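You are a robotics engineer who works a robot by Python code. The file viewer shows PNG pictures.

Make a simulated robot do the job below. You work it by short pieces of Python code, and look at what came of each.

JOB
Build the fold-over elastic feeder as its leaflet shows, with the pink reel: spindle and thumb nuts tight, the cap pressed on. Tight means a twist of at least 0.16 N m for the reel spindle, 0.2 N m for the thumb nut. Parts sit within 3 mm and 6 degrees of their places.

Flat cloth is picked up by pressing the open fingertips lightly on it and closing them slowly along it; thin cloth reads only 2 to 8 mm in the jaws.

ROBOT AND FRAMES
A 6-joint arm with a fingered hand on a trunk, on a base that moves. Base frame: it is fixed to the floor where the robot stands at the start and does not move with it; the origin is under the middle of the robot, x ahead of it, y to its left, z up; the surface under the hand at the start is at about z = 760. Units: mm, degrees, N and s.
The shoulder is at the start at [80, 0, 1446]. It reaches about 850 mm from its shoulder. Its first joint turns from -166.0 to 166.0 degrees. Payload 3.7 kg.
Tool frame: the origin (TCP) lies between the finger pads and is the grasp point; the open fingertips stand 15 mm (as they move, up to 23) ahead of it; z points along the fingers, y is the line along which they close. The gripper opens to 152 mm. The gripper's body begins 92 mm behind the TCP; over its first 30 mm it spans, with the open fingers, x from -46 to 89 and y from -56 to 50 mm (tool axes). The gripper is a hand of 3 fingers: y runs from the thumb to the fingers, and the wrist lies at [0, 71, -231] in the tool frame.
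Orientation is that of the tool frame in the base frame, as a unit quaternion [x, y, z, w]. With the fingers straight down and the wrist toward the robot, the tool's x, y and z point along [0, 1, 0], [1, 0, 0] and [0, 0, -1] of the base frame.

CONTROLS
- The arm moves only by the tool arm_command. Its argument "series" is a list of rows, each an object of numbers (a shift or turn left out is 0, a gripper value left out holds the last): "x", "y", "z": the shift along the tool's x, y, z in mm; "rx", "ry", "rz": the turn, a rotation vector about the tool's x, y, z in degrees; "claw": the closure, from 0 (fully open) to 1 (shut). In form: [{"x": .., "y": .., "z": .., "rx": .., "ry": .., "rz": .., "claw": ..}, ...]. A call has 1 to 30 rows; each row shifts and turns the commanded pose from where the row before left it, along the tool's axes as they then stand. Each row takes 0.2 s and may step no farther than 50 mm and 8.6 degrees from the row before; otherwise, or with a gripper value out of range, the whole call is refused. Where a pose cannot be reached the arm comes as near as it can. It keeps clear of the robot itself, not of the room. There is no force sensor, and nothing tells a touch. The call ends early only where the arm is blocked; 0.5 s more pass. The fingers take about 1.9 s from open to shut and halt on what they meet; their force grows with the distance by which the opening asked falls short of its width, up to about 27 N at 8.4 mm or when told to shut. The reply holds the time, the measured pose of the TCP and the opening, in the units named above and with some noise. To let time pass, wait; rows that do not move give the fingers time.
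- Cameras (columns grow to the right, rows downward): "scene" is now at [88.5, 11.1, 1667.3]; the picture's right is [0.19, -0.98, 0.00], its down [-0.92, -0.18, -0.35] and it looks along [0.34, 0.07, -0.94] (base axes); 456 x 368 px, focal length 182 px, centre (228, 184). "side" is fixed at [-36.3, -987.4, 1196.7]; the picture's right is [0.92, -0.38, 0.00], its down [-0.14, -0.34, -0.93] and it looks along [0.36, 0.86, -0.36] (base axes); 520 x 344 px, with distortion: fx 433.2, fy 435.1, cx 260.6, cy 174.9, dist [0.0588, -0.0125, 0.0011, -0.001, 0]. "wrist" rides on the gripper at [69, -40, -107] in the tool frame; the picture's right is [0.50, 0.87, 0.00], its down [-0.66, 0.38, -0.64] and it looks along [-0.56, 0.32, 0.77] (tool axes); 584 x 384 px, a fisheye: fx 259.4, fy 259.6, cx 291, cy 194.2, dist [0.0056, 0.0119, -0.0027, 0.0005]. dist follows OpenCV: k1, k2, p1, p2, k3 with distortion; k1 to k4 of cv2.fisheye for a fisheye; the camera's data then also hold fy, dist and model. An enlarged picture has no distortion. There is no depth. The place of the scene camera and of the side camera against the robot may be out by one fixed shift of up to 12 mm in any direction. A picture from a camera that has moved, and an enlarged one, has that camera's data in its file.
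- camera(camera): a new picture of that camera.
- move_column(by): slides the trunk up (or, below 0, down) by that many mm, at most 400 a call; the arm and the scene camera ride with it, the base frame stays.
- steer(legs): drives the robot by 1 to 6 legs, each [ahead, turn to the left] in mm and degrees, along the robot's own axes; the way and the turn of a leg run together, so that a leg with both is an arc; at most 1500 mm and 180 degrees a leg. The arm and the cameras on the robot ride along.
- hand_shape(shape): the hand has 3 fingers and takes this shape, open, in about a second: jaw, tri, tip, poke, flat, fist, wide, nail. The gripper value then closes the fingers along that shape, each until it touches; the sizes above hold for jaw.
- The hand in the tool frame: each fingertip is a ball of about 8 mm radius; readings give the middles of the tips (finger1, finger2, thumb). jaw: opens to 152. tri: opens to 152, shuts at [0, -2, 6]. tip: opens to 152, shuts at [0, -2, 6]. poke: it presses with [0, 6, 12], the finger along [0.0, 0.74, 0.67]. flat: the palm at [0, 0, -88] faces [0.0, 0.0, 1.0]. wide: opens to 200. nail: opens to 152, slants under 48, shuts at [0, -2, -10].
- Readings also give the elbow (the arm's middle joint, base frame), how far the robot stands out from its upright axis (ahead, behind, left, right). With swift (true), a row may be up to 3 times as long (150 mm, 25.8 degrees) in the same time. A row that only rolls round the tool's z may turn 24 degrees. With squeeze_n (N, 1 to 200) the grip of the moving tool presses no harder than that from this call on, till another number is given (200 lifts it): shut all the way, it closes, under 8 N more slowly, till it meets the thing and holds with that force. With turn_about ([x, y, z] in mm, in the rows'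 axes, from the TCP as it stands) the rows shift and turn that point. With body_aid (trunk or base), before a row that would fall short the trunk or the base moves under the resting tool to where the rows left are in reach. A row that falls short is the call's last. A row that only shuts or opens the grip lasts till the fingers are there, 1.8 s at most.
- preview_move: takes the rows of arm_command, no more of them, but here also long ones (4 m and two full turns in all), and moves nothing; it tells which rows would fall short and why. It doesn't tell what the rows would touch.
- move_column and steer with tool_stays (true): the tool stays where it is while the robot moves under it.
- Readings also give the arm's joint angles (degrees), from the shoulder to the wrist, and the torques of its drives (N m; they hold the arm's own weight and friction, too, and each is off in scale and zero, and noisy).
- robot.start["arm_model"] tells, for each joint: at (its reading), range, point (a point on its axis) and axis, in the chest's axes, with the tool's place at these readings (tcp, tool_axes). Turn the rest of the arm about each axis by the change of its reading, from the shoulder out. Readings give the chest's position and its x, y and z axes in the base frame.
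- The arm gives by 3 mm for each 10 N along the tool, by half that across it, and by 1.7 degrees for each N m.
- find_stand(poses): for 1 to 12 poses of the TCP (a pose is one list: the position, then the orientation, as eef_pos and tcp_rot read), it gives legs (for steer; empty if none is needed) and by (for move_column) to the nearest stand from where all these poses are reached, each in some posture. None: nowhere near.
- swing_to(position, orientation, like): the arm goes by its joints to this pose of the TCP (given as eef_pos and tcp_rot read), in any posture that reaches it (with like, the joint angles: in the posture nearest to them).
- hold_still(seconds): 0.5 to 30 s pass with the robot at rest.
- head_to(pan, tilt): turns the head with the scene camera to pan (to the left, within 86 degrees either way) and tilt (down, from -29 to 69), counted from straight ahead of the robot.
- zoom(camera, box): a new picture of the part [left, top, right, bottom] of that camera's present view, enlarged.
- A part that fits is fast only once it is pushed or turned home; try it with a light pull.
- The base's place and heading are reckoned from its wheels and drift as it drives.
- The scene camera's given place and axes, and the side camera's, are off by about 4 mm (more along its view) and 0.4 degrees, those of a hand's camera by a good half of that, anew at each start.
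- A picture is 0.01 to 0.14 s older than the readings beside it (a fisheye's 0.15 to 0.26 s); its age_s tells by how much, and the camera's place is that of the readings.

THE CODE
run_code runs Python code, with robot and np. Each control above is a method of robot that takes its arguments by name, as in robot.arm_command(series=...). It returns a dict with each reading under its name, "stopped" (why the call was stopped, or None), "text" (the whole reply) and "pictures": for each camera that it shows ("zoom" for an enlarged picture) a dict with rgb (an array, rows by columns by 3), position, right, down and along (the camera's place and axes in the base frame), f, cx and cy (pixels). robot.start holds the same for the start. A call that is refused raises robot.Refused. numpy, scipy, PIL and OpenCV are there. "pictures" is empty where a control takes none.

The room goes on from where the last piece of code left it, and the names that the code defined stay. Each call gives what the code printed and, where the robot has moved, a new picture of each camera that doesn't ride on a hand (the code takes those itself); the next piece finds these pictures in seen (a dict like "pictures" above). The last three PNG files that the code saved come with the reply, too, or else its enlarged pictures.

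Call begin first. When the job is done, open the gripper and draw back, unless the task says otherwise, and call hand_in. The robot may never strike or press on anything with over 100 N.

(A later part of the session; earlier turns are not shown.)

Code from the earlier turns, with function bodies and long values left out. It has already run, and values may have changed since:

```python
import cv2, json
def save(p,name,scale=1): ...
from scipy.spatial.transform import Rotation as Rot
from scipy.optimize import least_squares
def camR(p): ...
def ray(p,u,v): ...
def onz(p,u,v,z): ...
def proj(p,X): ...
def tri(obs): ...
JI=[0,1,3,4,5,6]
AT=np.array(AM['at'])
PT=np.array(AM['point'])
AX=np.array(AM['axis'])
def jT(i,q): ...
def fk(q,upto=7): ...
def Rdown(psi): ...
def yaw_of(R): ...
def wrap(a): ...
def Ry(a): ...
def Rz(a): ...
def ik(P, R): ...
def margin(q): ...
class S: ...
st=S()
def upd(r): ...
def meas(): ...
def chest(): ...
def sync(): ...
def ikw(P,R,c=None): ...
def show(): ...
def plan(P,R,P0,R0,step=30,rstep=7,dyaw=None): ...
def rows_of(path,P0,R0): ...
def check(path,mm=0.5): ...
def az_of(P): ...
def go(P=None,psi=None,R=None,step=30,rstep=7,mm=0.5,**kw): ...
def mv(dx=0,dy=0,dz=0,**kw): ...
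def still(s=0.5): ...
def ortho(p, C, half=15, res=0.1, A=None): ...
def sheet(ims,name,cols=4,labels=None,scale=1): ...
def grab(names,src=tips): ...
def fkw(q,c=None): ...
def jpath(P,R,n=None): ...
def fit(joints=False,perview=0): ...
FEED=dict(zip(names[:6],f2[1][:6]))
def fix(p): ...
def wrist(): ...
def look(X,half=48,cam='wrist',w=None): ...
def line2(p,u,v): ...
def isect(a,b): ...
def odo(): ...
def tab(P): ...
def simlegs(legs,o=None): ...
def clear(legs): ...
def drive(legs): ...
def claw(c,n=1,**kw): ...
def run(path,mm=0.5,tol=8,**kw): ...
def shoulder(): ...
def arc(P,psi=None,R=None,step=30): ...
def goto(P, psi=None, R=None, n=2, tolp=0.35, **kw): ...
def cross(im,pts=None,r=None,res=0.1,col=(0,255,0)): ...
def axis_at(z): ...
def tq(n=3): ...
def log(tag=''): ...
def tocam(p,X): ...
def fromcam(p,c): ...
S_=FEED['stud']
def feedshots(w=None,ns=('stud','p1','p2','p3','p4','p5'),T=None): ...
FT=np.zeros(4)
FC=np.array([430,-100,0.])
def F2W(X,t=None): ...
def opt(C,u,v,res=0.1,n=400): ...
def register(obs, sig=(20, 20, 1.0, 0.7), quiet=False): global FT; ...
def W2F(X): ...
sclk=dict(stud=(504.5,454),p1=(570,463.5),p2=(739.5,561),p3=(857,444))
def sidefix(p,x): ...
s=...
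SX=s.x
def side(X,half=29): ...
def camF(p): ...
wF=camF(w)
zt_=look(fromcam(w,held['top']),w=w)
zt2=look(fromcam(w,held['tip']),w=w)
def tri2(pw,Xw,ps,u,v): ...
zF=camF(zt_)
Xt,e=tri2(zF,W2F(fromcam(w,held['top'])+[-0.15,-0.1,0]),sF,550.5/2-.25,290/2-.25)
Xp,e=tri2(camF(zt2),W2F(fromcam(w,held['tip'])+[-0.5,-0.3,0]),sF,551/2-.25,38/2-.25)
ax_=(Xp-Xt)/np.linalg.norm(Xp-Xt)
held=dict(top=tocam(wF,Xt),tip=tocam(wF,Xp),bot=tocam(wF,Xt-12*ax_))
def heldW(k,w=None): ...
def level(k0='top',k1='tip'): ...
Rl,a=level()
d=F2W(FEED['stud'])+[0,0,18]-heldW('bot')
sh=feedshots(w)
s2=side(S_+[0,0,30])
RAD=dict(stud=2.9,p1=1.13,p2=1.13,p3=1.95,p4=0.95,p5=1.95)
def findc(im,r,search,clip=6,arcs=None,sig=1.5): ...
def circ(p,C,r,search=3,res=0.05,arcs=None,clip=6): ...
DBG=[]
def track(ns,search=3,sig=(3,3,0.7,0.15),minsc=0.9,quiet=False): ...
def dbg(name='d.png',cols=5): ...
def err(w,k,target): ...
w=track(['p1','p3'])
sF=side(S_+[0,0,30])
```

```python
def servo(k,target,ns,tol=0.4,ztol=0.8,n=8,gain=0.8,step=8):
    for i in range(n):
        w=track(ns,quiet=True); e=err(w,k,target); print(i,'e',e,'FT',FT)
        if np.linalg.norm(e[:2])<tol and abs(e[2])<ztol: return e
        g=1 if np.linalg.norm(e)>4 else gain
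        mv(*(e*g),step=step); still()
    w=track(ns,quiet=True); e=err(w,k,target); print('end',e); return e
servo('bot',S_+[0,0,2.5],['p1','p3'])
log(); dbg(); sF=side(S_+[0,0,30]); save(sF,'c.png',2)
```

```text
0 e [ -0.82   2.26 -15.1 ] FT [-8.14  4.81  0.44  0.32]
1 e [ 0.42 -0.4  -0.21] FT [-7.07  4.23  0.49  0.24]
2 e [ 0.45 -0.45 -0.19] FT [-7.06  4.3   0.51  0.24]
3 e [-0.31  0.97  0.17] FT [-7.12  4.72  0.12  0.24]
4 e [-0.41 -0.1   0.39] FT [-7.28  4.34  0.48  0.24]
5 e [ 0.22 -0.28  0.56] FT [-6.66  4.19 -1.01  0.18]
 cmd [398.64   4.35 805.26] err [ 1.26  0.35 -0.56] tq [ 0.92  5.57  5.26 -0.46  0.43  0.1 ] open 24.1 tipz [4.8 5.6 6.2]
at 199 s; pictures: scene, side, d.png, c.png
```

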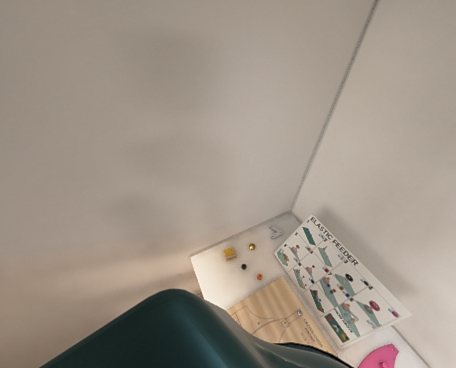

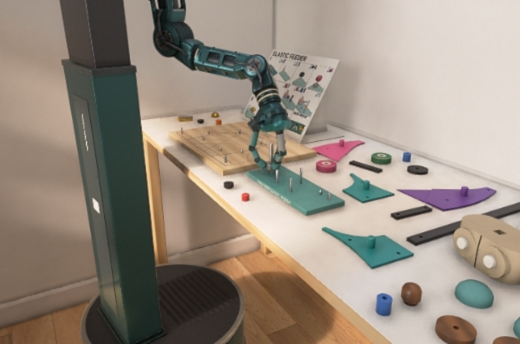

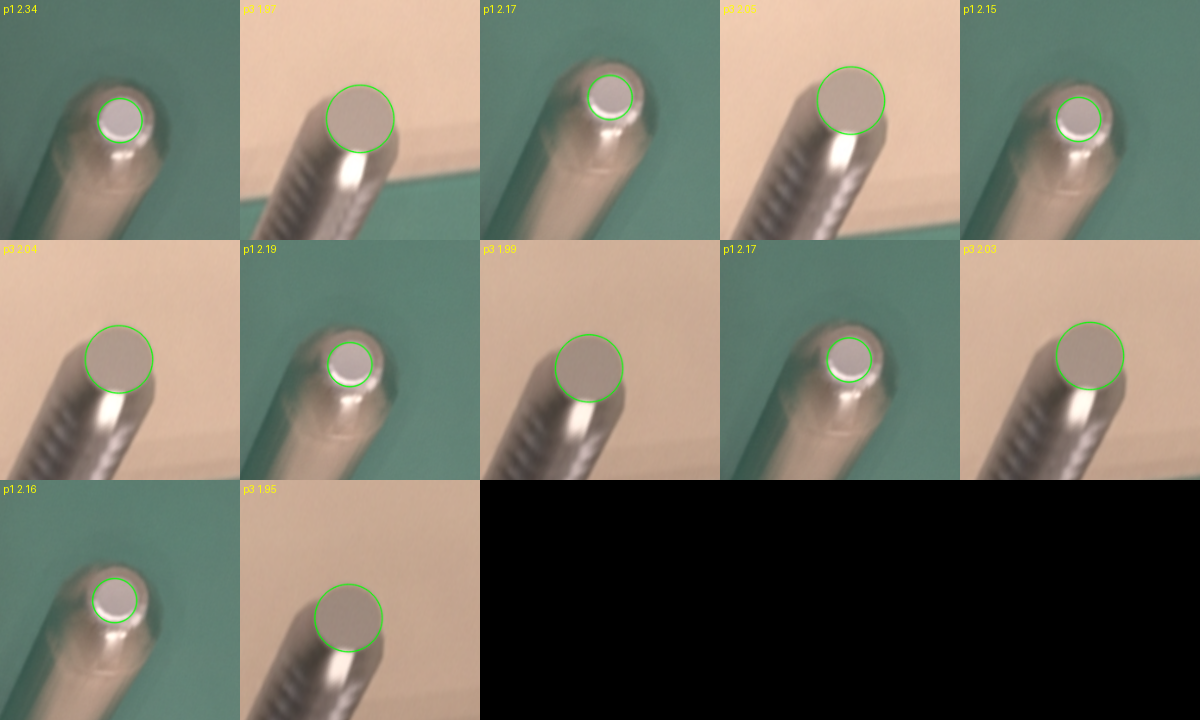

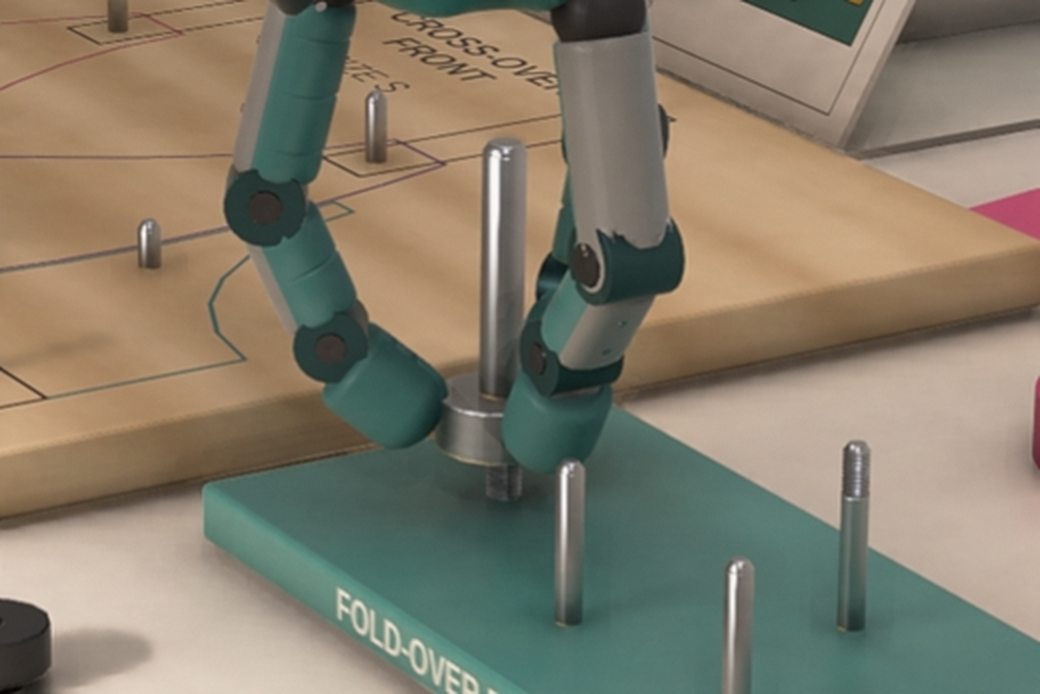

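```python
NOISE=np.array([0.06,0.1,0.08,0.02,0.02,0.015])
def jac():
    q=np.array(st.last['joint angles']); cp,cR=chest(); P=fk(q)[:3,3]; J=[]
    for i in JI:
        T=fk(q,i); a=T[:3,:3]@AX[i]; p=(T@np.r_[PT[i],1])[:3]
        J.append(np.r_[cR@np.cross(a,(P-p)/1000),cR@a])
    return np.array(J)
def wrench(dt,full=False):
    # force (N) and moment (N m) that the hand exerts on the world
    J=jac(); pri=np.array([30,30,30,0.15,0.15,1.0 if full else 0.15])
    A=np.vstack([J/NOISE[:,None],np.diag(1/pri)]); return np.linalg.lstsq(A,np.r_[dt/NOISE,np.zeros(6)],rcond=None)[0]
def press(k,target,ns,dz=1.0,n=12,fmax=4,zend=None,t0=None,lat=0.0):
    t0=tq(3) if t0 is None else t0; d=np.zeros(3)
    for i in range(n):
        mv(d[0],d[1],-dz); still(); t=tq(2); W=wrench(t-t0)
        if ns: w=track(ns,quiet=True)
        else: w=wrist()
        e=err(w,k,target); print(i,'cmdz %.1f measz %.1f'%(st.P[2],meas()[0][2]),'e',e,'F',W[:3],'M',W[3:],'open',st.last['opening'])
        d=e*lat
        if -W[2]>fmax or np.linalg.norm(W[:2])>max(fmax,5): print('contact'); break
        if zend is not None and e[2]>=zend: print('depth'); break
    return t0
T0q=press('bot',S_,['p1','p3'],dz=1.0,n=12,fmax=3.5)
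DBG.clear(); sF=side(S_+[0,0,30]); save(sF,'c.png',2)
```

```text
0 cmdz 804.3 measz 803.3 e [ 0.51 -0.32 -1.04] F [-0.64  0.46  0.66] M [-0.05 -0.15  0.06] open 24.1
1 cmdz 803.3 measz 802.9 e [ 0.4  -0.2  -0.52] F [ 0.06 -0.25 -0.35] M [0.02 0.01 0.01] open 24.1
2 cmdz 802.3 measz 801.7 e [ 0.35 -0.27  0.59] F [ 0.06  0.01 -0.29] M [-0.01  0.01  0.  ] open 24.1
3 cmdz 801.3 measz 801.5 e [ 0.4  -0.12  1.09] F [-0.15  0.34 -0.38] M [-0.06  0.02  0.02] open 24.1
4 cmdz 800.3 measz 800.3 e [ 0.31 -0.07  2.62] F [-0.53  0.51  0.83] M [-0.03 -0.08  0.05] open 24.1
5 cmdz 799.3 measz 800.3 e [ 0.29 -0.07  2.64] F [-0.11  0.36  0.48] M [-0.03  0.01  0.02] open 24.0
6 cmdz 798.3 measz 798.1 e [-0.18  0.15  4.26] F [-1.12  0.72  0.78] M [-0.03 -0.12  0.05] open 24.1
7 cmdz 797.3 measz 797.4 e [-0.32  0.14  5.2 ] F [-1.23 -0.28 -0.42] M [ 0.05 -0.06  0.03] open 24.0
8 cmdz 796.3 measz 797.1 e [-0.12  0.2   5.43] F [-2.36  0.68 -3.78] M [-0.08 -0.02  0.04] open 23.9
contact
at 215 s; pictures: scene, side, c.png
```

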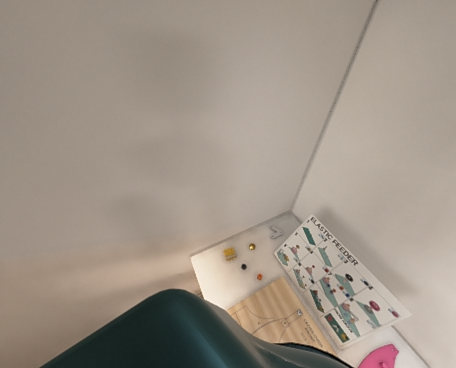

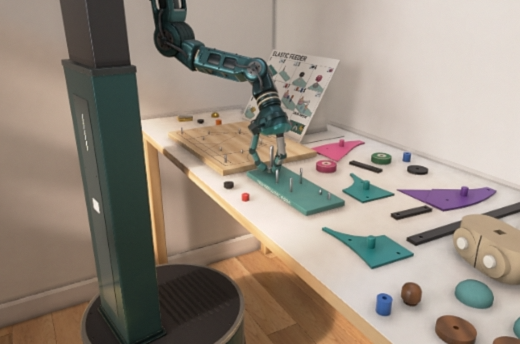

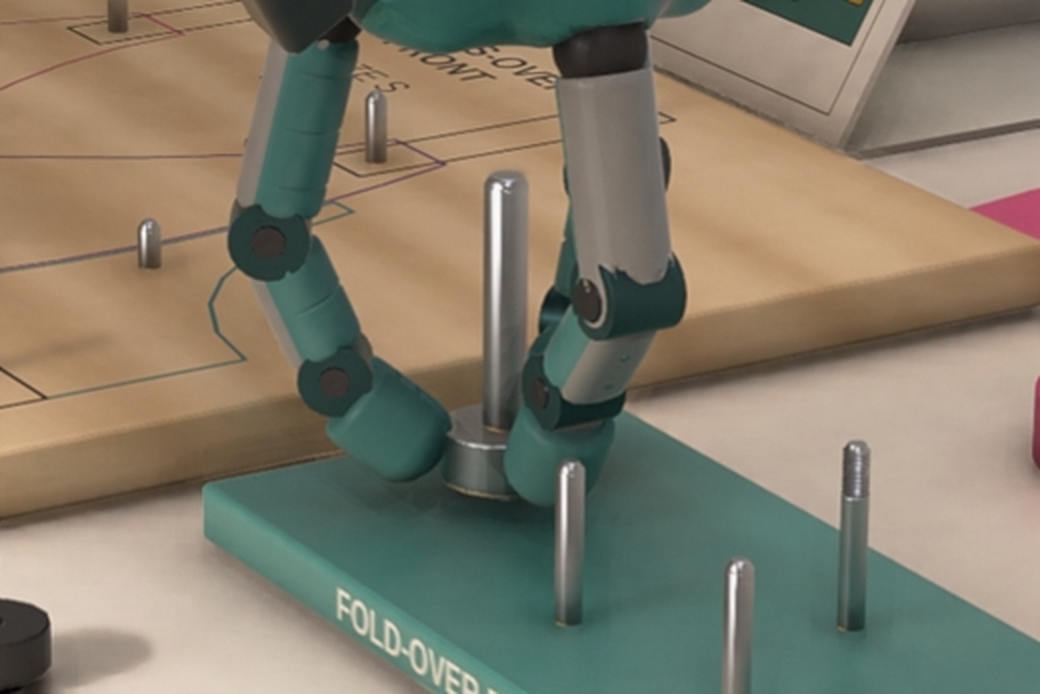

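```python
print([ (p,round(float(margin(ikw(st.P,Rdown(az_of(st.P)+p)))),1)) for p in range(150,-170,-20)])
def turn(deg,k='top',dz=0,rstep=6,C=None):
    # turn about the vertical through the held part (clockwise = negative)
    P,R=meas(); c=R.T@(heldW(k)-P) if C is None else np.array(C,float)
    Cw=st.P+st.R@c; n=int(np.ceil(abs(deg)/rstep)); path=[]
    for i in range(1,n+1):
        Q=Rz(deg*i/n); path.append((Cw+Q@(st.P-Cw)+[0,0,dz*i/n],Q@st.R))
    return run(path)
def visible(ns=('p1','p2','p3','p4','p5','stud')):
    w=wrist(); out=[]
    for n in ns:
        u,v=proj(w,F2W(FEED[n]))[0]
        if np.hypot(u-291,v-194)<250 and 10<v<310 and not ((100<u<195 or 385<u<480) and v>140) and not (150<u<430 and 125<v<215) and not (262<u<318 and v>150): out.append(n)
    return out
STK=[]
for i in range(6):
    turn(-15,dz=-0.1); still(); t=tq(3); STK.append((np.array(st.last['joint angles']),t))
    vs=visible(('p1','p2','p3')); w=track(vs,quiet=True) if vs else wrist()
    print('yaw %.1f'%yaw_of(meas()[1]),'err',meas()[0]-st.P,'tq',t,vs,'e',err(w,'bot',S_),'FT',FT,st.last['opening'])
dbg(); sF=side(S_+[0,0,30]); save(sF,'c.png',2)
```

```text
[(150, 42.3), (130, 51.4), (110, 38.5), (90, 27.1), (70, 18.0), (50, 11.5), (30, 7.7), (10, 6.1), (-10, 6.1), (-30, 7.7), (-50, 11.5), (-70, 18.0), (-90, 27.2), (-110, 38.5), (-130, 51.4), (-150, 42.3)]
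yaw 81.5 err [1.49 0.05 1.14] tq [ 1.49  3.88  3.79 -0.86 -0.41 -0.2 ] ['p1'] e [-0.08  0.05  6.16] FT [-6.44  4.66  0.73  0.21] 24.7
yaw 66.8 err [ 1.53 -0.07  1.14] tq [ 1.28  3.42  3.07 -0.46 -0.72 -0.26] ['p2'] e [-0.9   2.18  7.43] FT [-7.56  6.31  0.56  0.21] 24.6
yaw 51.5 err [ 0.71 -0.28  1.34] tq [ 1.06  4.46  3.22 -0.39 -0.81 -0.25] ['p2'] e [-0.69  1.89  6.8 ] FT [-7.94  5.8   0.59  0.21] 24.6
yaw 36.7 err [ 0.43 -0.68  1.34] tq [ 1.07  5.04  2.88 -0.36 -0.94 -0.26] [] e [-1.19  1.68  6.29] FT [-7.94  5.8   0.59  0.21] 24.9
yaw 21.3 err [ 1.28 -1.68  0.44] tq [ 1.13  5.3   2.79 -0.31 -1.16 -0.31] ['p3'] e [-1.11  2.19  6.76] FT [-8.56  6.12  0.52  0.21] 25.0
yaw 6.5 err [ 1.36 -2.06  1.84] tq [ 0.52  5.8   2.57  0.16 -1.31 -0.37] ['p1', 'p3'] e [-2.84  6.81  8.91] FT [-10.2   10.     3.73   0.04] 24.5
at 231 s; pictures: scene, side, d.png, c.png
```

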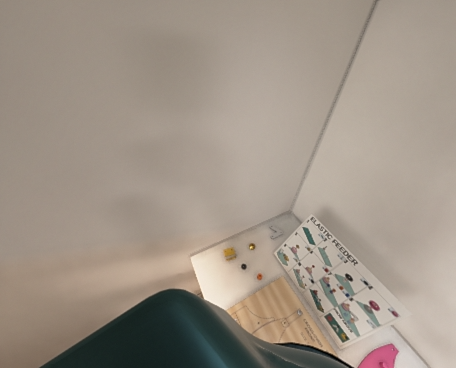

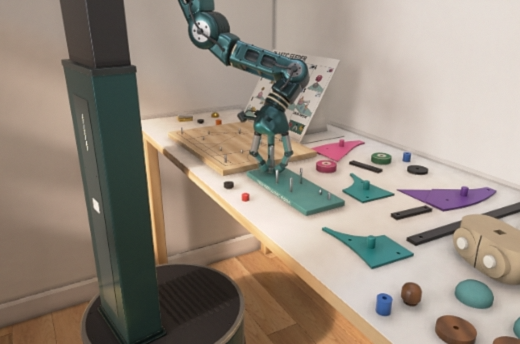

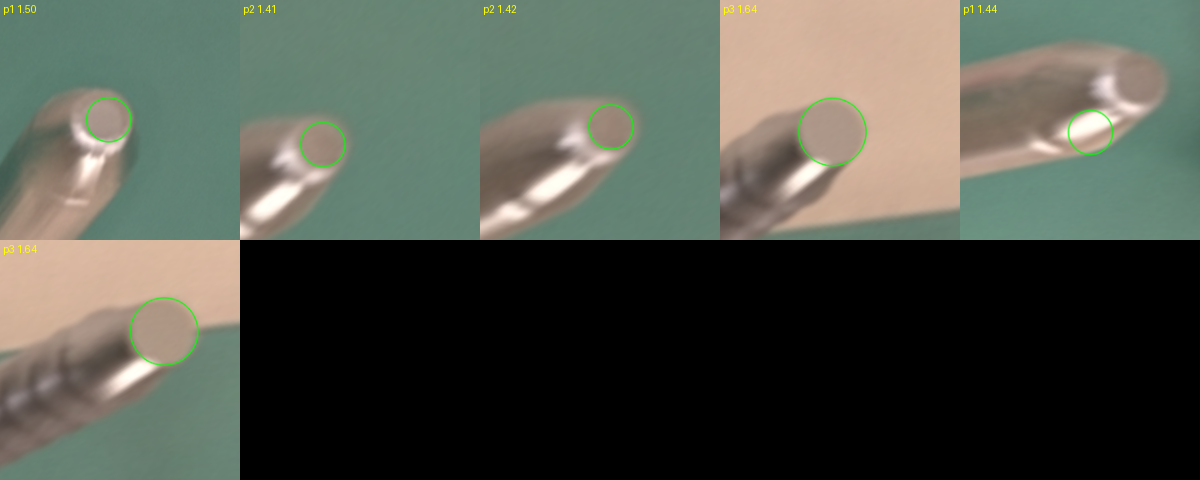

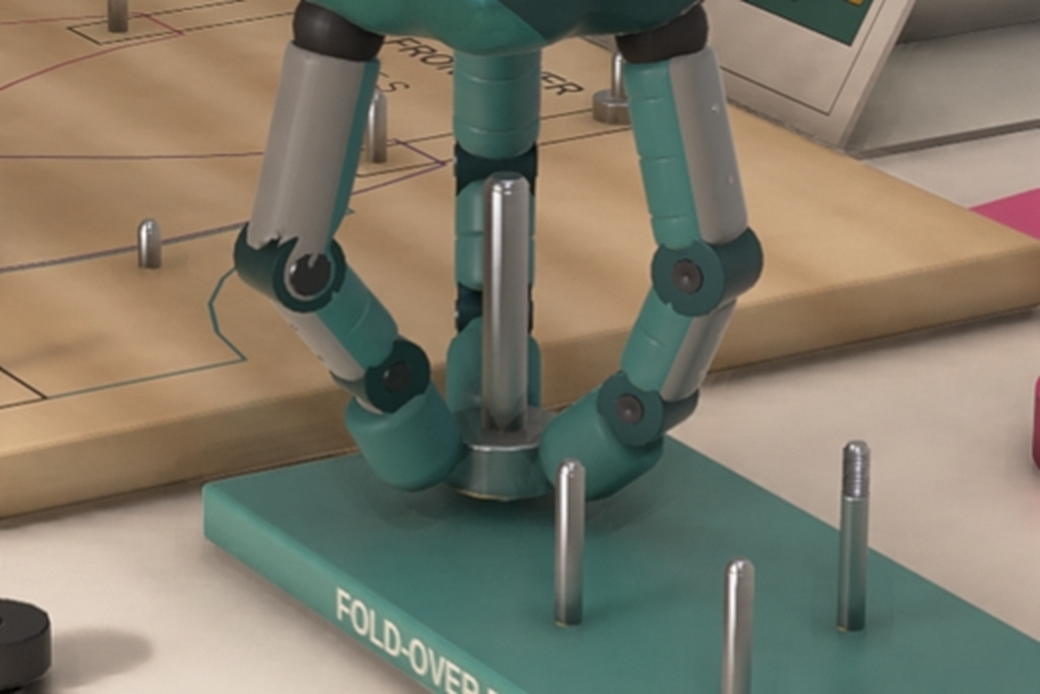

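```python
FT=np.array([-8.0,5.6,0.5,0.21])
def side_tip():
    p=side(S_+[0,0,40]); return p
def release(c=0.72):
    r=claw(c,2); still(); return r['opening']
print(release())
sA=side_tip()
mv(dz=1.0); still()
FREE=[]
def freelog():
    still(); t=tq(2); FREE.append((np.array(st.last['joint angles']),t)); return t
psi0=az_of(S_)
Cax=[0,0,0]
print('start',yaw_of(meas()[1])-psi0,freelog())
for i in range(7):
    turn(-30,C=Cax); t=freelog(); print('cw',round(wrap(yaw_of(meas()[1])-psi0)),t,meas()[0]-st.P)
for i in range(10):
    turn(30,C=Cax); t=freelog(); print('ccw',round(wrap(yaw_of(meas()[1])-psi0)),t,meas()[0]-st.P)
sB=side_tip(); sheet([sA['rgb'],sB['rgb']],'a.png',scale=1.5)
```

```text
42.1
start 59.93024274544512 [ 0.99  8.88  4.1  -0.49 -0.32  0.08]
cw 30 [ 0.95  9.77  3.72 -0.29 -0.45  0.07] [1.16 0.24 1.44]
cw 0 [ 0.87 10.03  3.63 -0.03 -0.53  0.08] [0.66 0.54 1.24]
cw -30 [ 0.94  9.85  3.67  0.24 -0.45  0.09] [-0.54  1.34  1.04]
cw -60 [ 0.93  8.75  3.94  0.43 -0.33  0.06] [1.26 0.24 1.24]
cw -90 [ 0.93  7.52  4.29  0.59 -0.12  0.07] [0.66 0.14 1.24]
cw -120 [0.97 6.22 4.62 0.56 0.1  0.07] [1.66 0.04 0.94]
cw -150 [0.99 5.2  4.87 0.36 0.41 0.07] [2.76 0.34 0.24]
ccw -120 [1.   6.2  4.75 0.56 0.15 0.11] [0.46 1.24 0.34]
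ccw -90 [ 0.97  7.71  4.38  0.58 -0.07  0.1 ] [0.96 1.74 0.74]
ccw -60 [ 0.93  8.88  4.06  0.45 -0.29  0.09] [ 0.16 -0.16  0.64]
ccw -30 [ 0.97  9.94  3.79  0.27 -0.46  0.09] [0.56 0.44 0.74]
ccw 0 [ 1.05 10.11  3.71 -0.   -0.5   0.11] [0.76 0.34 1.04]
ccw 30 [ 1.07  9.86  3.69 -0.24 -0.47  0.08] [0.56 1.14 1.04]
ccw 60 [ 0.94  8.65  3.84 -0.5  -0.34  0.1 ] [0.36 1.04 1.04]
ccw 90 [ 1.08  7.62  4.25 -0.61 -0.12  0.1 ] [0.96 1.34 1.04]
ccw 120 [ 0.97  6.17  4.66 -0.61  0.1   0.09] [0.46 0.84 0.54]
ccw 150 [ 0.94  5.21  4.91 -0.44  0.37  0.08] [0.56 0.94 1.34]
at 276 s; pictures: scene, side, a.png
```

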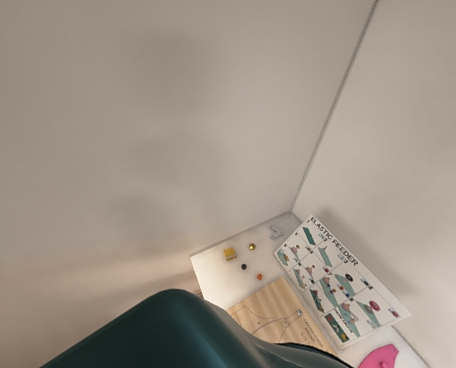

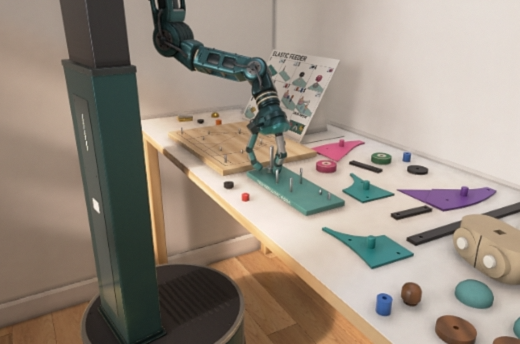

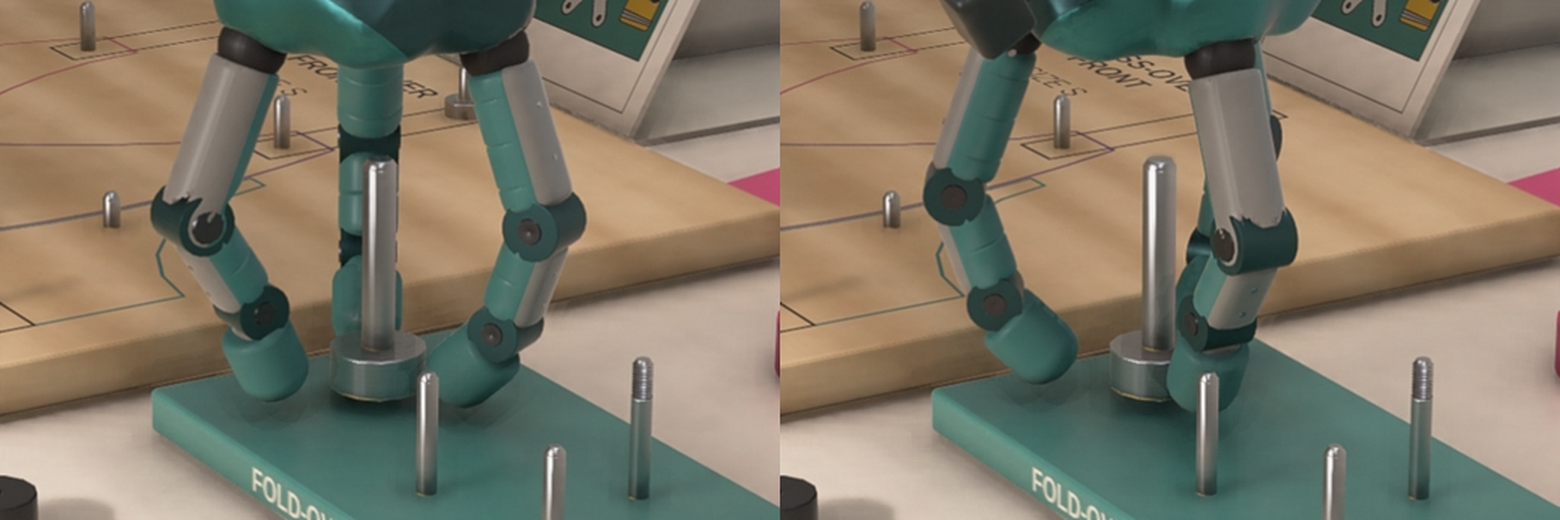

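```python
def gfeat(q):
    Ts={i:fk(q,i) for i in JI}; Tn={i:Ts[i]@jT(i,q[i]) for i in JI}
    F=np.zeros((6,24))
    for a,j in enumerate(JI):
        ax=Ts[j][:3,:3]@AX[j]; pj=(Ts[j]@np.r_[PT[j],1])[:3]
        for b,k in enumerate(JI):
            if b<a: continue
            pk=(Tn[k]@np.r_[PT[k],1])[:3]
            F[a,4*b]=np.cross(ax,(pk-pj)/1000)[2]*9.81
            for m in range(3): F[a,4*b+1+m]=np.cross(ax,Tn[k][:3,m])[2]*9.81*0.1
    return F
GM={}
def gfit():
    Fs=np.array([gfeat(q) for q,t in FREE]); Ts=np.array([t for q,t in FREE])
    def res(x):
        return np.r_[(((Fs@x[:24])*(1+x[24:30])+x[30:36]-Ts)/NOISE).ravel(),x[:24]/2,x[24:30]/0.05,x[30:36]/np.array([1,1,.6,.2,.2,.2])]
    s=least_squares(res,np.zeros(36)); GM['x']=s.x; r=s.fun[:Ts.size].reshape(-1,6)*NOISE
    print('n',len(FREE),'rms',r.std(0),'scale',s.x[24:30],'off',s.x[30:36])
def grav(q): x=GM['x']; return gfeat(np.array(q))@x[:24]*(1+x[24:30])+x[30:36]
FREE+= [(np.array([0.5,4.6,0,95.9,-37.2,-85.5,-112.7]),np.array([1.0,6.9,4.92,-0.63,0.235,0.088])),(AT.copy(),np.array([0.9,15.0,3.75,-0.14,-0.485,0.07]))]
gfit()
def jacq(q):
    cp,cR=chest(); P=fk(q)[:3,3]; J=[]
    for i in JI:
        T=fk(q,i); a=T[:3,:3]@AX[i]; p=(T@np.r_[PT[i],1])[:3]; J.append(np.r_[cR@np.cross(a,(P-p)/1000),cR@a])
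    return np.array(J)
def wr(q,t,mxy=0.3):
    J=jacq(np.array(q)); pri=np.array([50,50,50,mxy,mxy,2.0]); A=np.vstack([J/NOISE[:,None],np.diag(1/pri)])
    return np.linalg.lstsq(A,np.r_[(t-grav(q))/(1+GM['x'][24:30])/NOISE,np.zeros(6)],rcond=None)[0]
for q,t in STK: 
    J=jacq(q); A=np.vstack([J/NOISE[:,None],np.diag(1/np.array([50,50,50,.3,.3,2]))]); print(wr(q,t),np.sqrt(np.diag(np.linalg.inv(A.T@A))))
```

```text
n 20 rms [0.05 0.08 0.07 0.01 0.01 0.01] scale [ 0.    0.   -0.01 -0.01  0.01 -0.  ] off [ 0.97  0.05  0.16 -0.01  0.03  0.1 ]
[-2.51  0.89 -0.86 -0.11  0.1  -0.02] [0.32 0.32 0.41 0.06 0.08 0.03]
[-2.8   2.25 -1.6   0.07 -0.02  0.01] [0.33 0.32 0.42 0.06 0.09 0.03]
[-2.26  2.74 -0.47  0.06 -0.01 -0.02] [0.35 0.32 0.43 0.06 0.1  0.04]
[-1.96  2.47 -1.22  0.1   0.1  -0.06] [0.36 0.34 0.45 0.06 0.11 0.04]
[-3.38  3.62  0.26 -0.03 -0.22  0.05] [0.38 0.36 0.47 0.07 0.12 0.04]
[-2.01  5.07  0.3  -0.05 -0.16  0.  ] [0.4  0.39 0.5  0.09 0.12 0.04]
at 276 s; pictures: none, as the robot has not moved
```

```python
def feel(n=2,mxy=0.3):
    still(); t=tq(n); return wr(st.last['joint angles'],t,mxy)
def sidez(X,r0,r1,c0,c1,ref=None):
    p=side(X); return p
def stroke(total,step=20,pitch=1.8,mstop=0.12,comp=0.25,fz=-0.5,n=2,C=(0,0,0)):
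    done=0; W=feel(n); print('start F',W[:3],'M',W[3:])
    while done<total-1e-6:
        d=min(step,total-done)
        adj=np.clip(-(W[:3]-[0,0,fz])*comp,-1.2,1.2)
        Cw=st.P+st.R@np.array(C,float); k=int(np.ceil(d/6)); path=[]
        for i in range(1,k+1):
            Q=Rz(-d*i/k); path.append((Cw+Q@(st.P-Cw)+(adj+[0,0,-pitch*d/360])*i/k,Q@st.R))
        run(path); done+=d; W=feel(n)
        print('%3d rel %4.0f z %.1f'%(done,wrap(yaw_of(meas()[1])-az_of(st.P)),meas()[0][2]),'F',W[:3],'M',W[3:],'open',st.last['opening'])
        if -W[5]>mstop: print('twist'); return done,W
        if np.linalg.norm(W[:3])>14: print('force'); return done,W
    return done,W
w=track(['p1','p3']); DBG.clear()
e=F2W(S_)-meas()[0]; print(e); mv(e[0],e[1],-0.5); still()
r=claw(1,1,squeeze_n=5); r=claw(1,2,squeeze_n=15); print(r['opening'])
stroke(300)
sB=side_tip(); save(sB,'a.png',2)
```

```text
FT [-7.09  4.69  0.86  0.23] res [0.01 0.01]
[  2.86  -2.27 -12.16]
22.9
start F [1.87 0.44 0.67] M [ 0.18  0.09 -0.02]
 20 rel  131 z 795.7 F [ 0.38 -0.29  0.96] M [-0.06  0.01 -0.01] open 23.4
 40 rel  111 z 795.5 F [-0.66 -0.07  0.44] M [-0.03 -0.23  0.04] open 23.4
 60 rel   91 z 795.5 F [-0.47  0.24 -0.57] M [-0.14 -0.15  0.03] open 22.7
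 80 rel   71 z 796.0 F [-0.77  0.95  0.29] M [-0.16 -0.22  0.09] open 23.9
100 rel   51 z 795.9 F [-0.24 -0.09 -0.38] M [-0.09 -0.1   0.02] open 23.7
120 rel   31 z 795.7 F [-2.59  1.21  0.59] M [-0.19 -0.18  0.05] open 24.2
140 rel   11 z 795.6 F [-2.25 -0.5  -2.3 ] M [-0.29 -0.17  0.04] open 23.6
160 rel   -9 z 796.0 F [ 2.17 -1.21  0.12] M [ 0.15  0.02 -0.03] open 23.6
180 rel  -30 z 795.9 F [ 0.52  2.05 -0.08] M [-0.17 -0.14 -0.05] open 23.9
200 rel  -49 z 795.2 F [ 0.68 -0.83 -1.54] M [0.27 0.1  0.05] open 24.0
220 rel  -70 z 795.0 F [ 0.74  2.58 -0.33] M [ 0.02 -0.03 -0.07] open 23.8
240 rel  -89 z 795.0 F [-0.1  -0.81 -0.65] M [ 0.15 -0.01  0.04] open 23.9
260 rel -109 z 796.0 F [ 0.14  0.38 -1.78] M [ 0.01 -0.12  0.  ] open 23.8
280 rel -129 z 796.4 F [ 2.54 -0.79  1.63] M [ 0.18 -0.14  0.08] open 24.0
300 rel -149 z 793.0 F [ 0.72 -0.6  -2.07] M [0.21 0.01 0.06] open 23.9
at 315 s; pictures: scene, side, a.png
```

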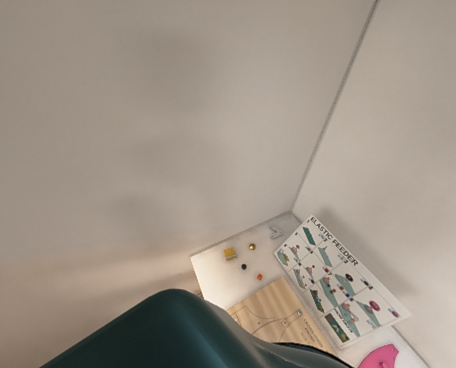

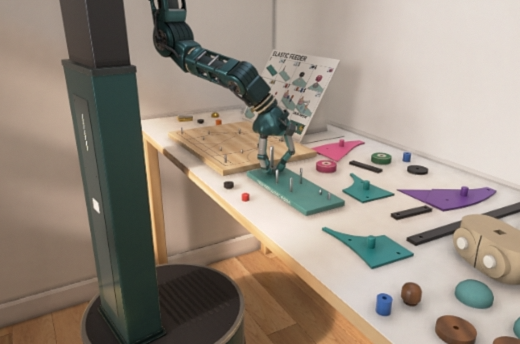

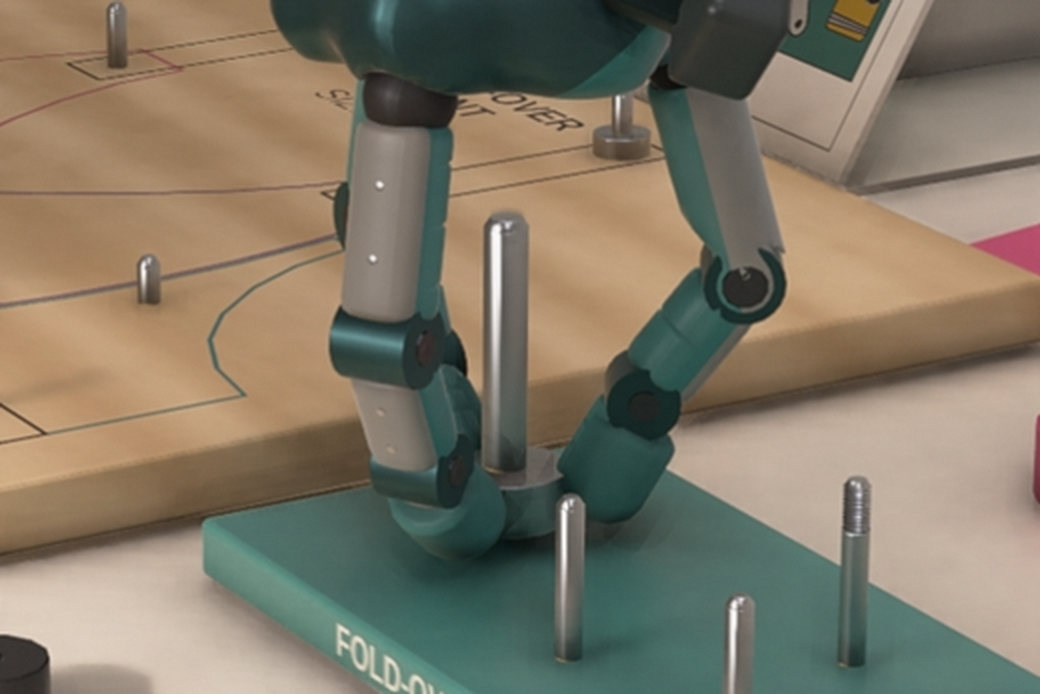

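```python
def tipz(XY,z0,half=5,name=None):
    # height of the top of an upright thing, from the side camera
    p=side([XY[0],XY[1],z0]); zs=np.arange(z0+8,z0-8,-0.1)
    q=proj(p,np.array([[XY[0],XY[1],z] for z in zs])); g=p['rgb'].astype(float)
    return p,zs,q
def sideview(X,half=25,res=0.1,p=None):
    # upright rectified side view through X (feeder frame)
    p=p or side(X); d=np.array(X)-p['position']; d[2]=0; d/=np.linalg.norm(d); r=np.array([d[1],-d[0],0])
    n=int(2*half/res); g=(np.arange(n)-(n-1)/2)*res; U,V=np.meshgrid(g,g)
    Pt=np.array(X)+U[...,None]*r+V[...,None]*[0,0,-1]; q=proj(p,Pt.reshape(-1,3)).reshape(n,n,2).astype(np.float32)
    im=cv2.remap(p['rgb'],q[...,0],q[...,1],cv2.INTER_CUBIC)
    for z in range(int(X[2]-half)//5*5+5,int(X[2]+half),5):
        v=int(round((X[2]-z)/res+(n-1)/2)); cv2.line(im,(0,v),(14,v),(255,255,0),1); cv2.line(im,(n//2-3,v),(n//2+3,v),(255,255,0),1); cv2.putText(im,str(z),(16,v+4),0,0.4,(255,255,0),1)
    return im
def regrip(rel,z,sq=15,op=0.72,XY=None):
    release(op); sync(); cur=wrap(yaw_of(st.R)-az_of(st.P))
    mv(dz=1.5); turn(rel-cur,C=[0,0,0]); still()
    P=meas()[0]; tgt=np.r_[XY[:2] if XY is not None else P[:2],z]; goto(tgt)
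    W=feel(2); FREE.append((np.array(st.last['joint angles']),tq(2)))
    claw(1,1,squeeze_n=5); r=claw(1,2,squeeze_n=sq); print('regrip',r['opening'],W)
GXY=F2W(S_)[:2]
release(); a1=sideview([S_[0],S_[1],815],half=45,res=0.12)
regrip(155,796,XY=GXY)
stroke(310,pitch=1.25)
release(); a2=sideview([S_[0],S_[1],815],half=45,res=0.12); sheet([a1,a2],'a.png')
```

```text
regrip 24.6 [ 0.58 -0.13 -0.18  0.01  0.15 -0.06]
start F [-1.51 -0.12  1.27] M [-0.01  0.01  0.02]
 20 rel  134 z 794.9 F [-0.66  0.14  0.47] M [-0.12 -0.06  0.02] open 24.4
 40 rel  114 z 795.7 F [-1.8   1.08  1.07] M [-0.1 -0.3  0.1] open 24.0
 60 rel   94 z 795.5 F [-2.03 -0.09 -1.66] M [-0.03  0.19 -0.04] open 24.0
 80 rel   74 z 795.5 F [-0.98  0.48 -0.49] M [ 0.01 -0.12  0.01] open 24.4
100 rel   54 z 794.9 F [-0.63  0.66 -0.26] M [ 0.01 -0.13 -0.01] open 24.0
120 rel   34 z 794.7 F [ 1.66  1.46 -1.58] M [ 0.35  0.22 -0.12] open 24.0
twist
at 352 s; pictures: scene, side, a.png
```

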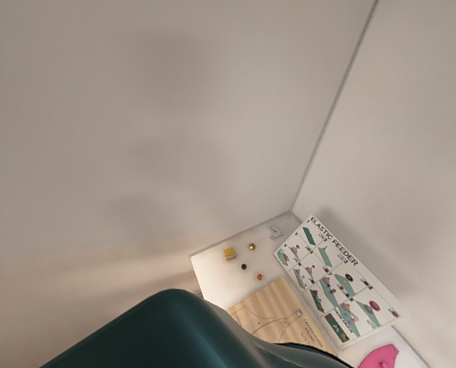

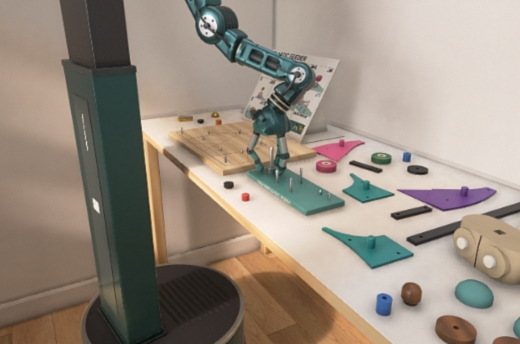

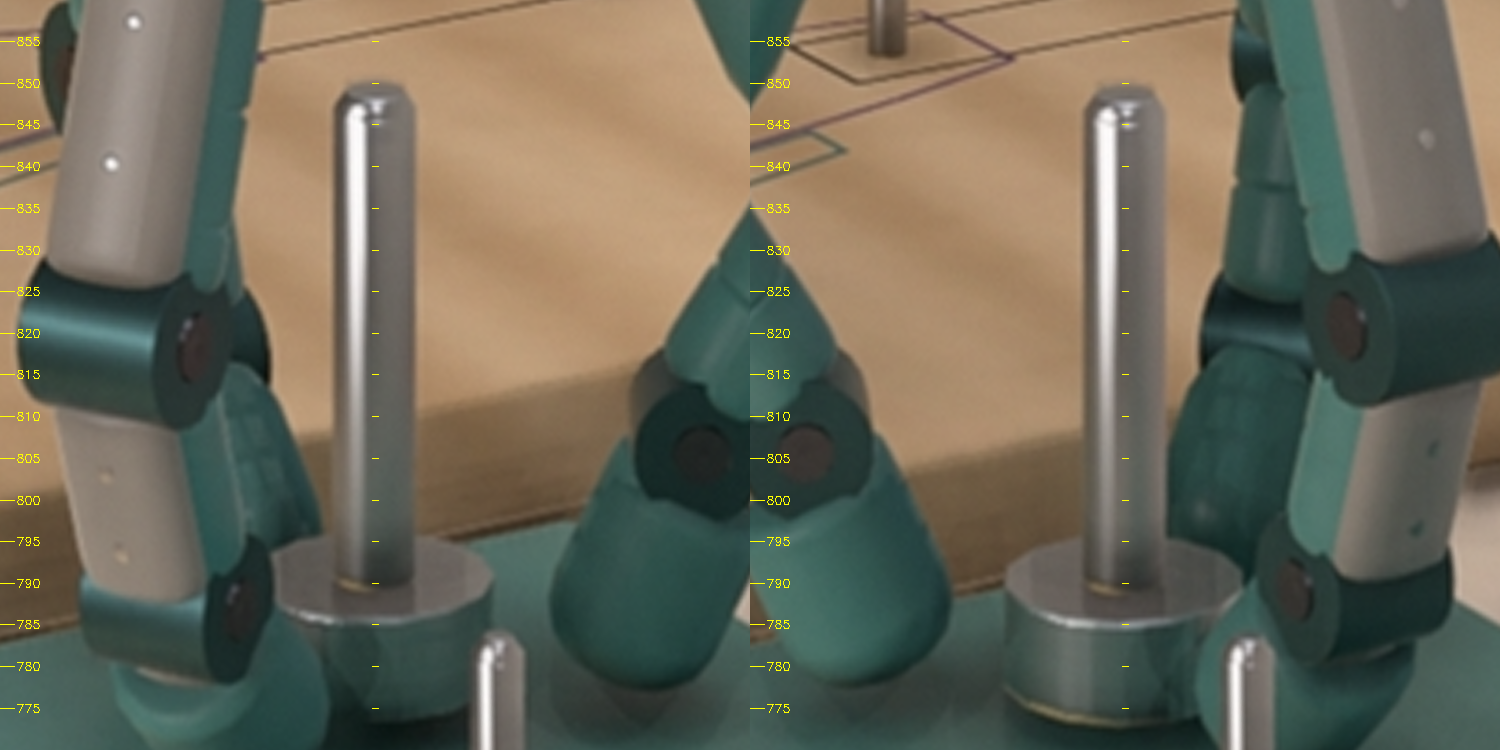

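```python
ims=[]
for s_ in range(2):
    regrip(155,795.5,XY=GXY)
    d,W=stroke(310,step=26,pitch=1.25,mstop=0.2)
    if d<310: break
    release(); ims.append(sideview([S_[0],S_[1],815],half=45,res=0.12))
ims.append(sideview([S_[0],S_[1],815],half=45,res=0.12)); sheet(ims[-2:],'a.png')
```

```text
regrip 23.9 [ 0.07  0.28  0.19 -0.05  0.02 -0.  ]
start F [-0.07  2.31  1.51] M [ 0.2  -0.1   0.08]
 26 rel  129 z 794.8 F [ 2.64 -0.19  1.3 ] M [ 0.18  0.02 -0.05] open 23.3
 52 rel  103 z 794.5 F [2.63 1.62 0.39] M [ 0.08 -0.18 -0.01] open 23.8
 78 rel   78 z 793.7 F [ 3.64  1.4  -0.06] M [ 0.07  0.01 -0.07] open 23.8
104 rel   51 z 793.5 F [ 0.87 -1.46 -3.01] M [ 0.16  0.15 -0.06] open 24.0
130 rel   26 z 793.6 F [-0.5   0.04  0.45] M [-0.15 -0.18  0.04] open 24.0
156 rel   -1 z 793.7 F [ 0.22 -0.53 -2.48] M [-0.11 -0.02  0.  ] open 24.0
182 rel  -27 z 793.9 F [-0.03 -0.98  0.03] M [-0.03  0.04  0.02] open 24.0
208 rel  -53 z 793.8 F [-1.82 -2.02  1.44] M [-0.29 -0.09 -0.05] open 24.0
234 rel  -79 z 794.4 F [ 0.11 -1.04  0.3 ] M [-0.    0.05  0.02] open 23.8
260 rel -105 z 794.2 F [-0.77 -1.01 -0.45] M [ 0.12 -0.    0.04] open 24.0
286 rel -131 z 792.9 F [-0.62 -0.03 -2.83] M [-0.1  -0.03 -0.04] open 24.3
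310 rel -154 z 793.2 F [-2.21  0.72 -0.65] M [-0.1   0.1  -0.09] open 24.2
regrip 25.1 [-0.28 -0.17  0.32  0.09 -0.07  0.05]
start F [-0.39 -0.08  1.73] M [-0.18  0.01 -0.07]
 26 rel  129 z 794.4 F [-2.55  0.44 -0.46] M [-0.01 -0.02 -0.  ] open 24.2
 52 rel  103 z 794.3 F [-1.78  3.45  2.62] M [ 0.02 -0.04  0.02] open 24.1
 78 rel   77 z 795.6 F [ 0.74  4.76 -0.14] M [ 0.03 -0.12 -0.02] open 24.2
104 rel   51 z 794.1 F [1.86 4.46 0.67] M [ 0.06 -0.24 -0.07] open 25.2
130 rel   25 z 794.3 F [ 2.21  3.41 -0.69] M [ 0.13 -0.02 -0.1 ] open 25.2
156 rel   -1 z 794.2 F [ 2.63  2.93 -0.31] M [ 0.01 -0.14 -0.09] open 25.3
182 rel  -26 z 792.6 F [ 3.08  1.63 -0.65] M [ 0.01 -0.2  -0.1 ] open 25.1
208 rel  -53 z 793.8 F [ 4.94 -1.83 -1.58] M [ 0.09 -0.11 -0.05] open 25.5
234 rel  -78 z 793.6 F [ 2.25 -2.23 -1.43] M [-0.07 -0.1  -0.05] open 25.4
260 rel -104 z 792.3 F [-0.44 -3.3   0.66] M [-0.2  -0.02 -0.05] open 25.3
286 rel -130 z 792.3 F [-0.1  -3.75 -1.58] M [-0.08  0.13 -0.06] open 25.7
310 rel -154 z 793.1 F [-2.67 -4.37 -2.09] M [-0.08  0.09 -0.07] open 25.5
at 450 s; pictures: scene, side, a.png
```

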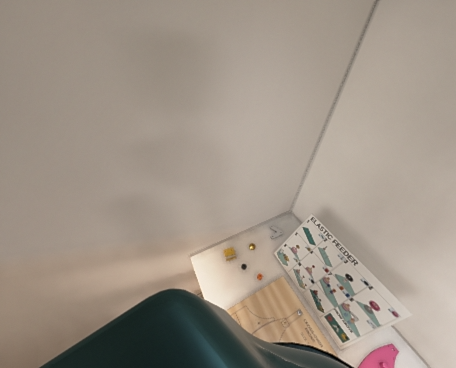

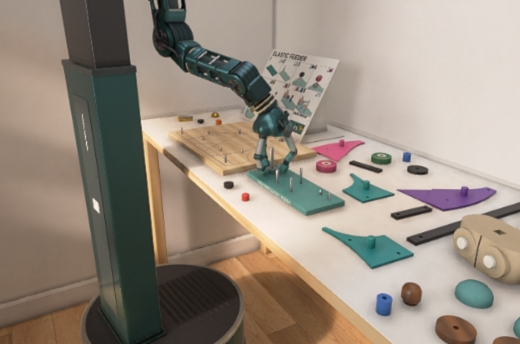

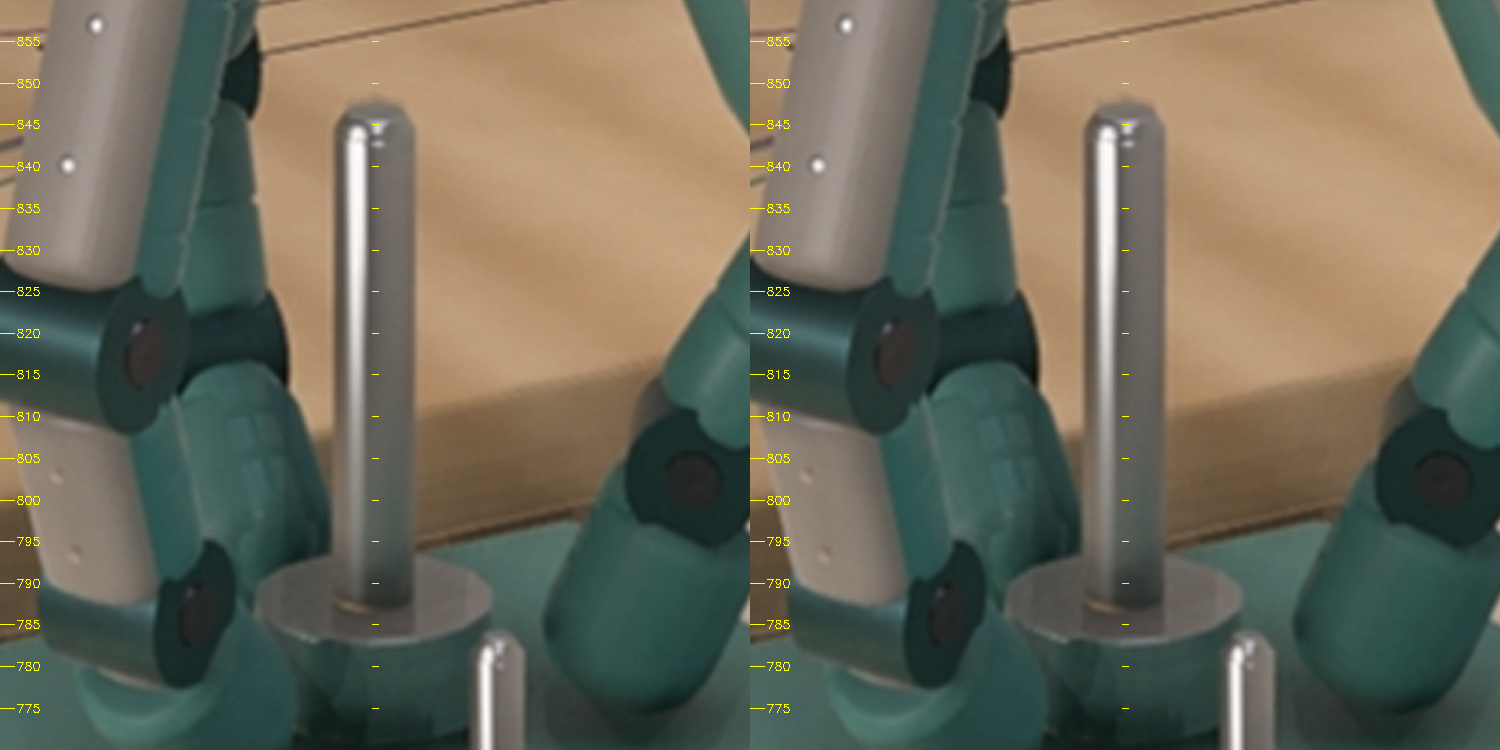

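```python
ims=[]
for s_ in range(2):
    regrip(155,795.3,XY=GXY)
    d,W=stroke(310,step=20,pitch=1.25,mstop=0.2)
    if d<310: break
    release(); ims.append(sideview([S_[0],S_[1],815],half=45,res=0.12))
ims.append(sideview([S_[0],S_[1],815],half=45,res=0.12)); sheet(ims[-2:],'a.png')
print(feel(8))
```

```text
regrip 25.8 [-0.48  0.24  0.46 -0.03 -0.09  0.02]
start F [-0.93  0.11  4.76] M [ 0.01 -0.14  0.06]
 20 rel  134 z 795.0 F [1.17 2.21 2.8 ] M [ 0.16 -0.08  0.  ] open 24.8
 40 rel  114 z 793.2 F [1.2  2.33 1.54] M [ 0.14 -0.16  0.  ] open 25.5
 60 rel   94 z 793.6 F [ 1.96  1.55 -2.99] M [ 0.18  0.05 -0.08] open 25.5
 80 rel   74 z 794.3 F [1.56 2.58 0.84] M [ 0.03 -0.14 -0.04] open 26.1
100 rel   54 z 794.5 F [ 0.7   2.81 -0.02] M [-0.02 -0.26 -0.01] open 25.9
120 rel   34 z 794.3 F [ 3.42 -1.4  -1.57] M [ 0.34  0.19 -0.12] open 25.4
140 rel   14 z 793.5 F [2.46 0.29 0.71] M [-0.22 -0.14 -0.01] open 25.5
160 rel   -5 z 794.8 F [ 2.6  -0.78 -0.21] M [-0.12 -0.15 -0.06] open 25.5
180 rel  -25 z 794.4 F [ 1.69 -2.8  -0.04] M [ 0.01 -0.04 -0.02] open 25.5
200 rel  -45 z 795.1 F [ 1.55 -2.6  -1.89] M [-0.13 -0.08 -0.04] open 25.5
220 rel  -65 z 794.0 F [-0.62 -2.95  0.71] M [-0.14  0.04  0.  ] open 25.5
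240 rel  -85 z 794.0 F [-1.35 -1.69  1.47] M [-0.3  -0.   -0.08] open 25.9
260 rel -105 z 793.7 F [-0.46 -2.78 -2.07] M [-0.04  0.12 -0.03] open 26.1
280 rel -125 z 793.7 F [-2.84 -1.98 -0.91] M [-0.2   0.15 -0.08] open 25.6
300 rel -145 z 793.3 F [-2.52  0.52  0.5 ] M [-0.14  0.15 -0.15] open 26.0
310 rel -155 z 792.8 F [-0.86 -0.11 -2.12] M [-0.11 -0.   -0.17] open 25.7
regrip 23.7 [-0.09  0.45  0.37 -0.07 -0.01 -0.  ]
start F [0.02 0.1  0.12] M [-0.04 -0.06  0.04]
 20 rel  135 z 796.7 F [ 1.86 -0.64 -3.91] M [ 0.05  0.03 -0.18] open 23.4
 40 rel  115 z 799.1 F [-0.31 -0.94 -7.19] M [-0.03 -0.08 -0.  ] open 24.1
 60 rel   95 z 800.3 F [-1.44 -3.13 -7.1 ] M [-0.12 -0.03 -0.12] open 22.0
 80 rel   75 z 800.3 F [-0.79 -1.55 -5.19] M [ 0.07  0.19 -0.26] open 22.3
twist
[-1.41 -0.7  -4.42 -0.08 -0.01 -0.19]
at 544 s; pictures: scene, side, a.png
```

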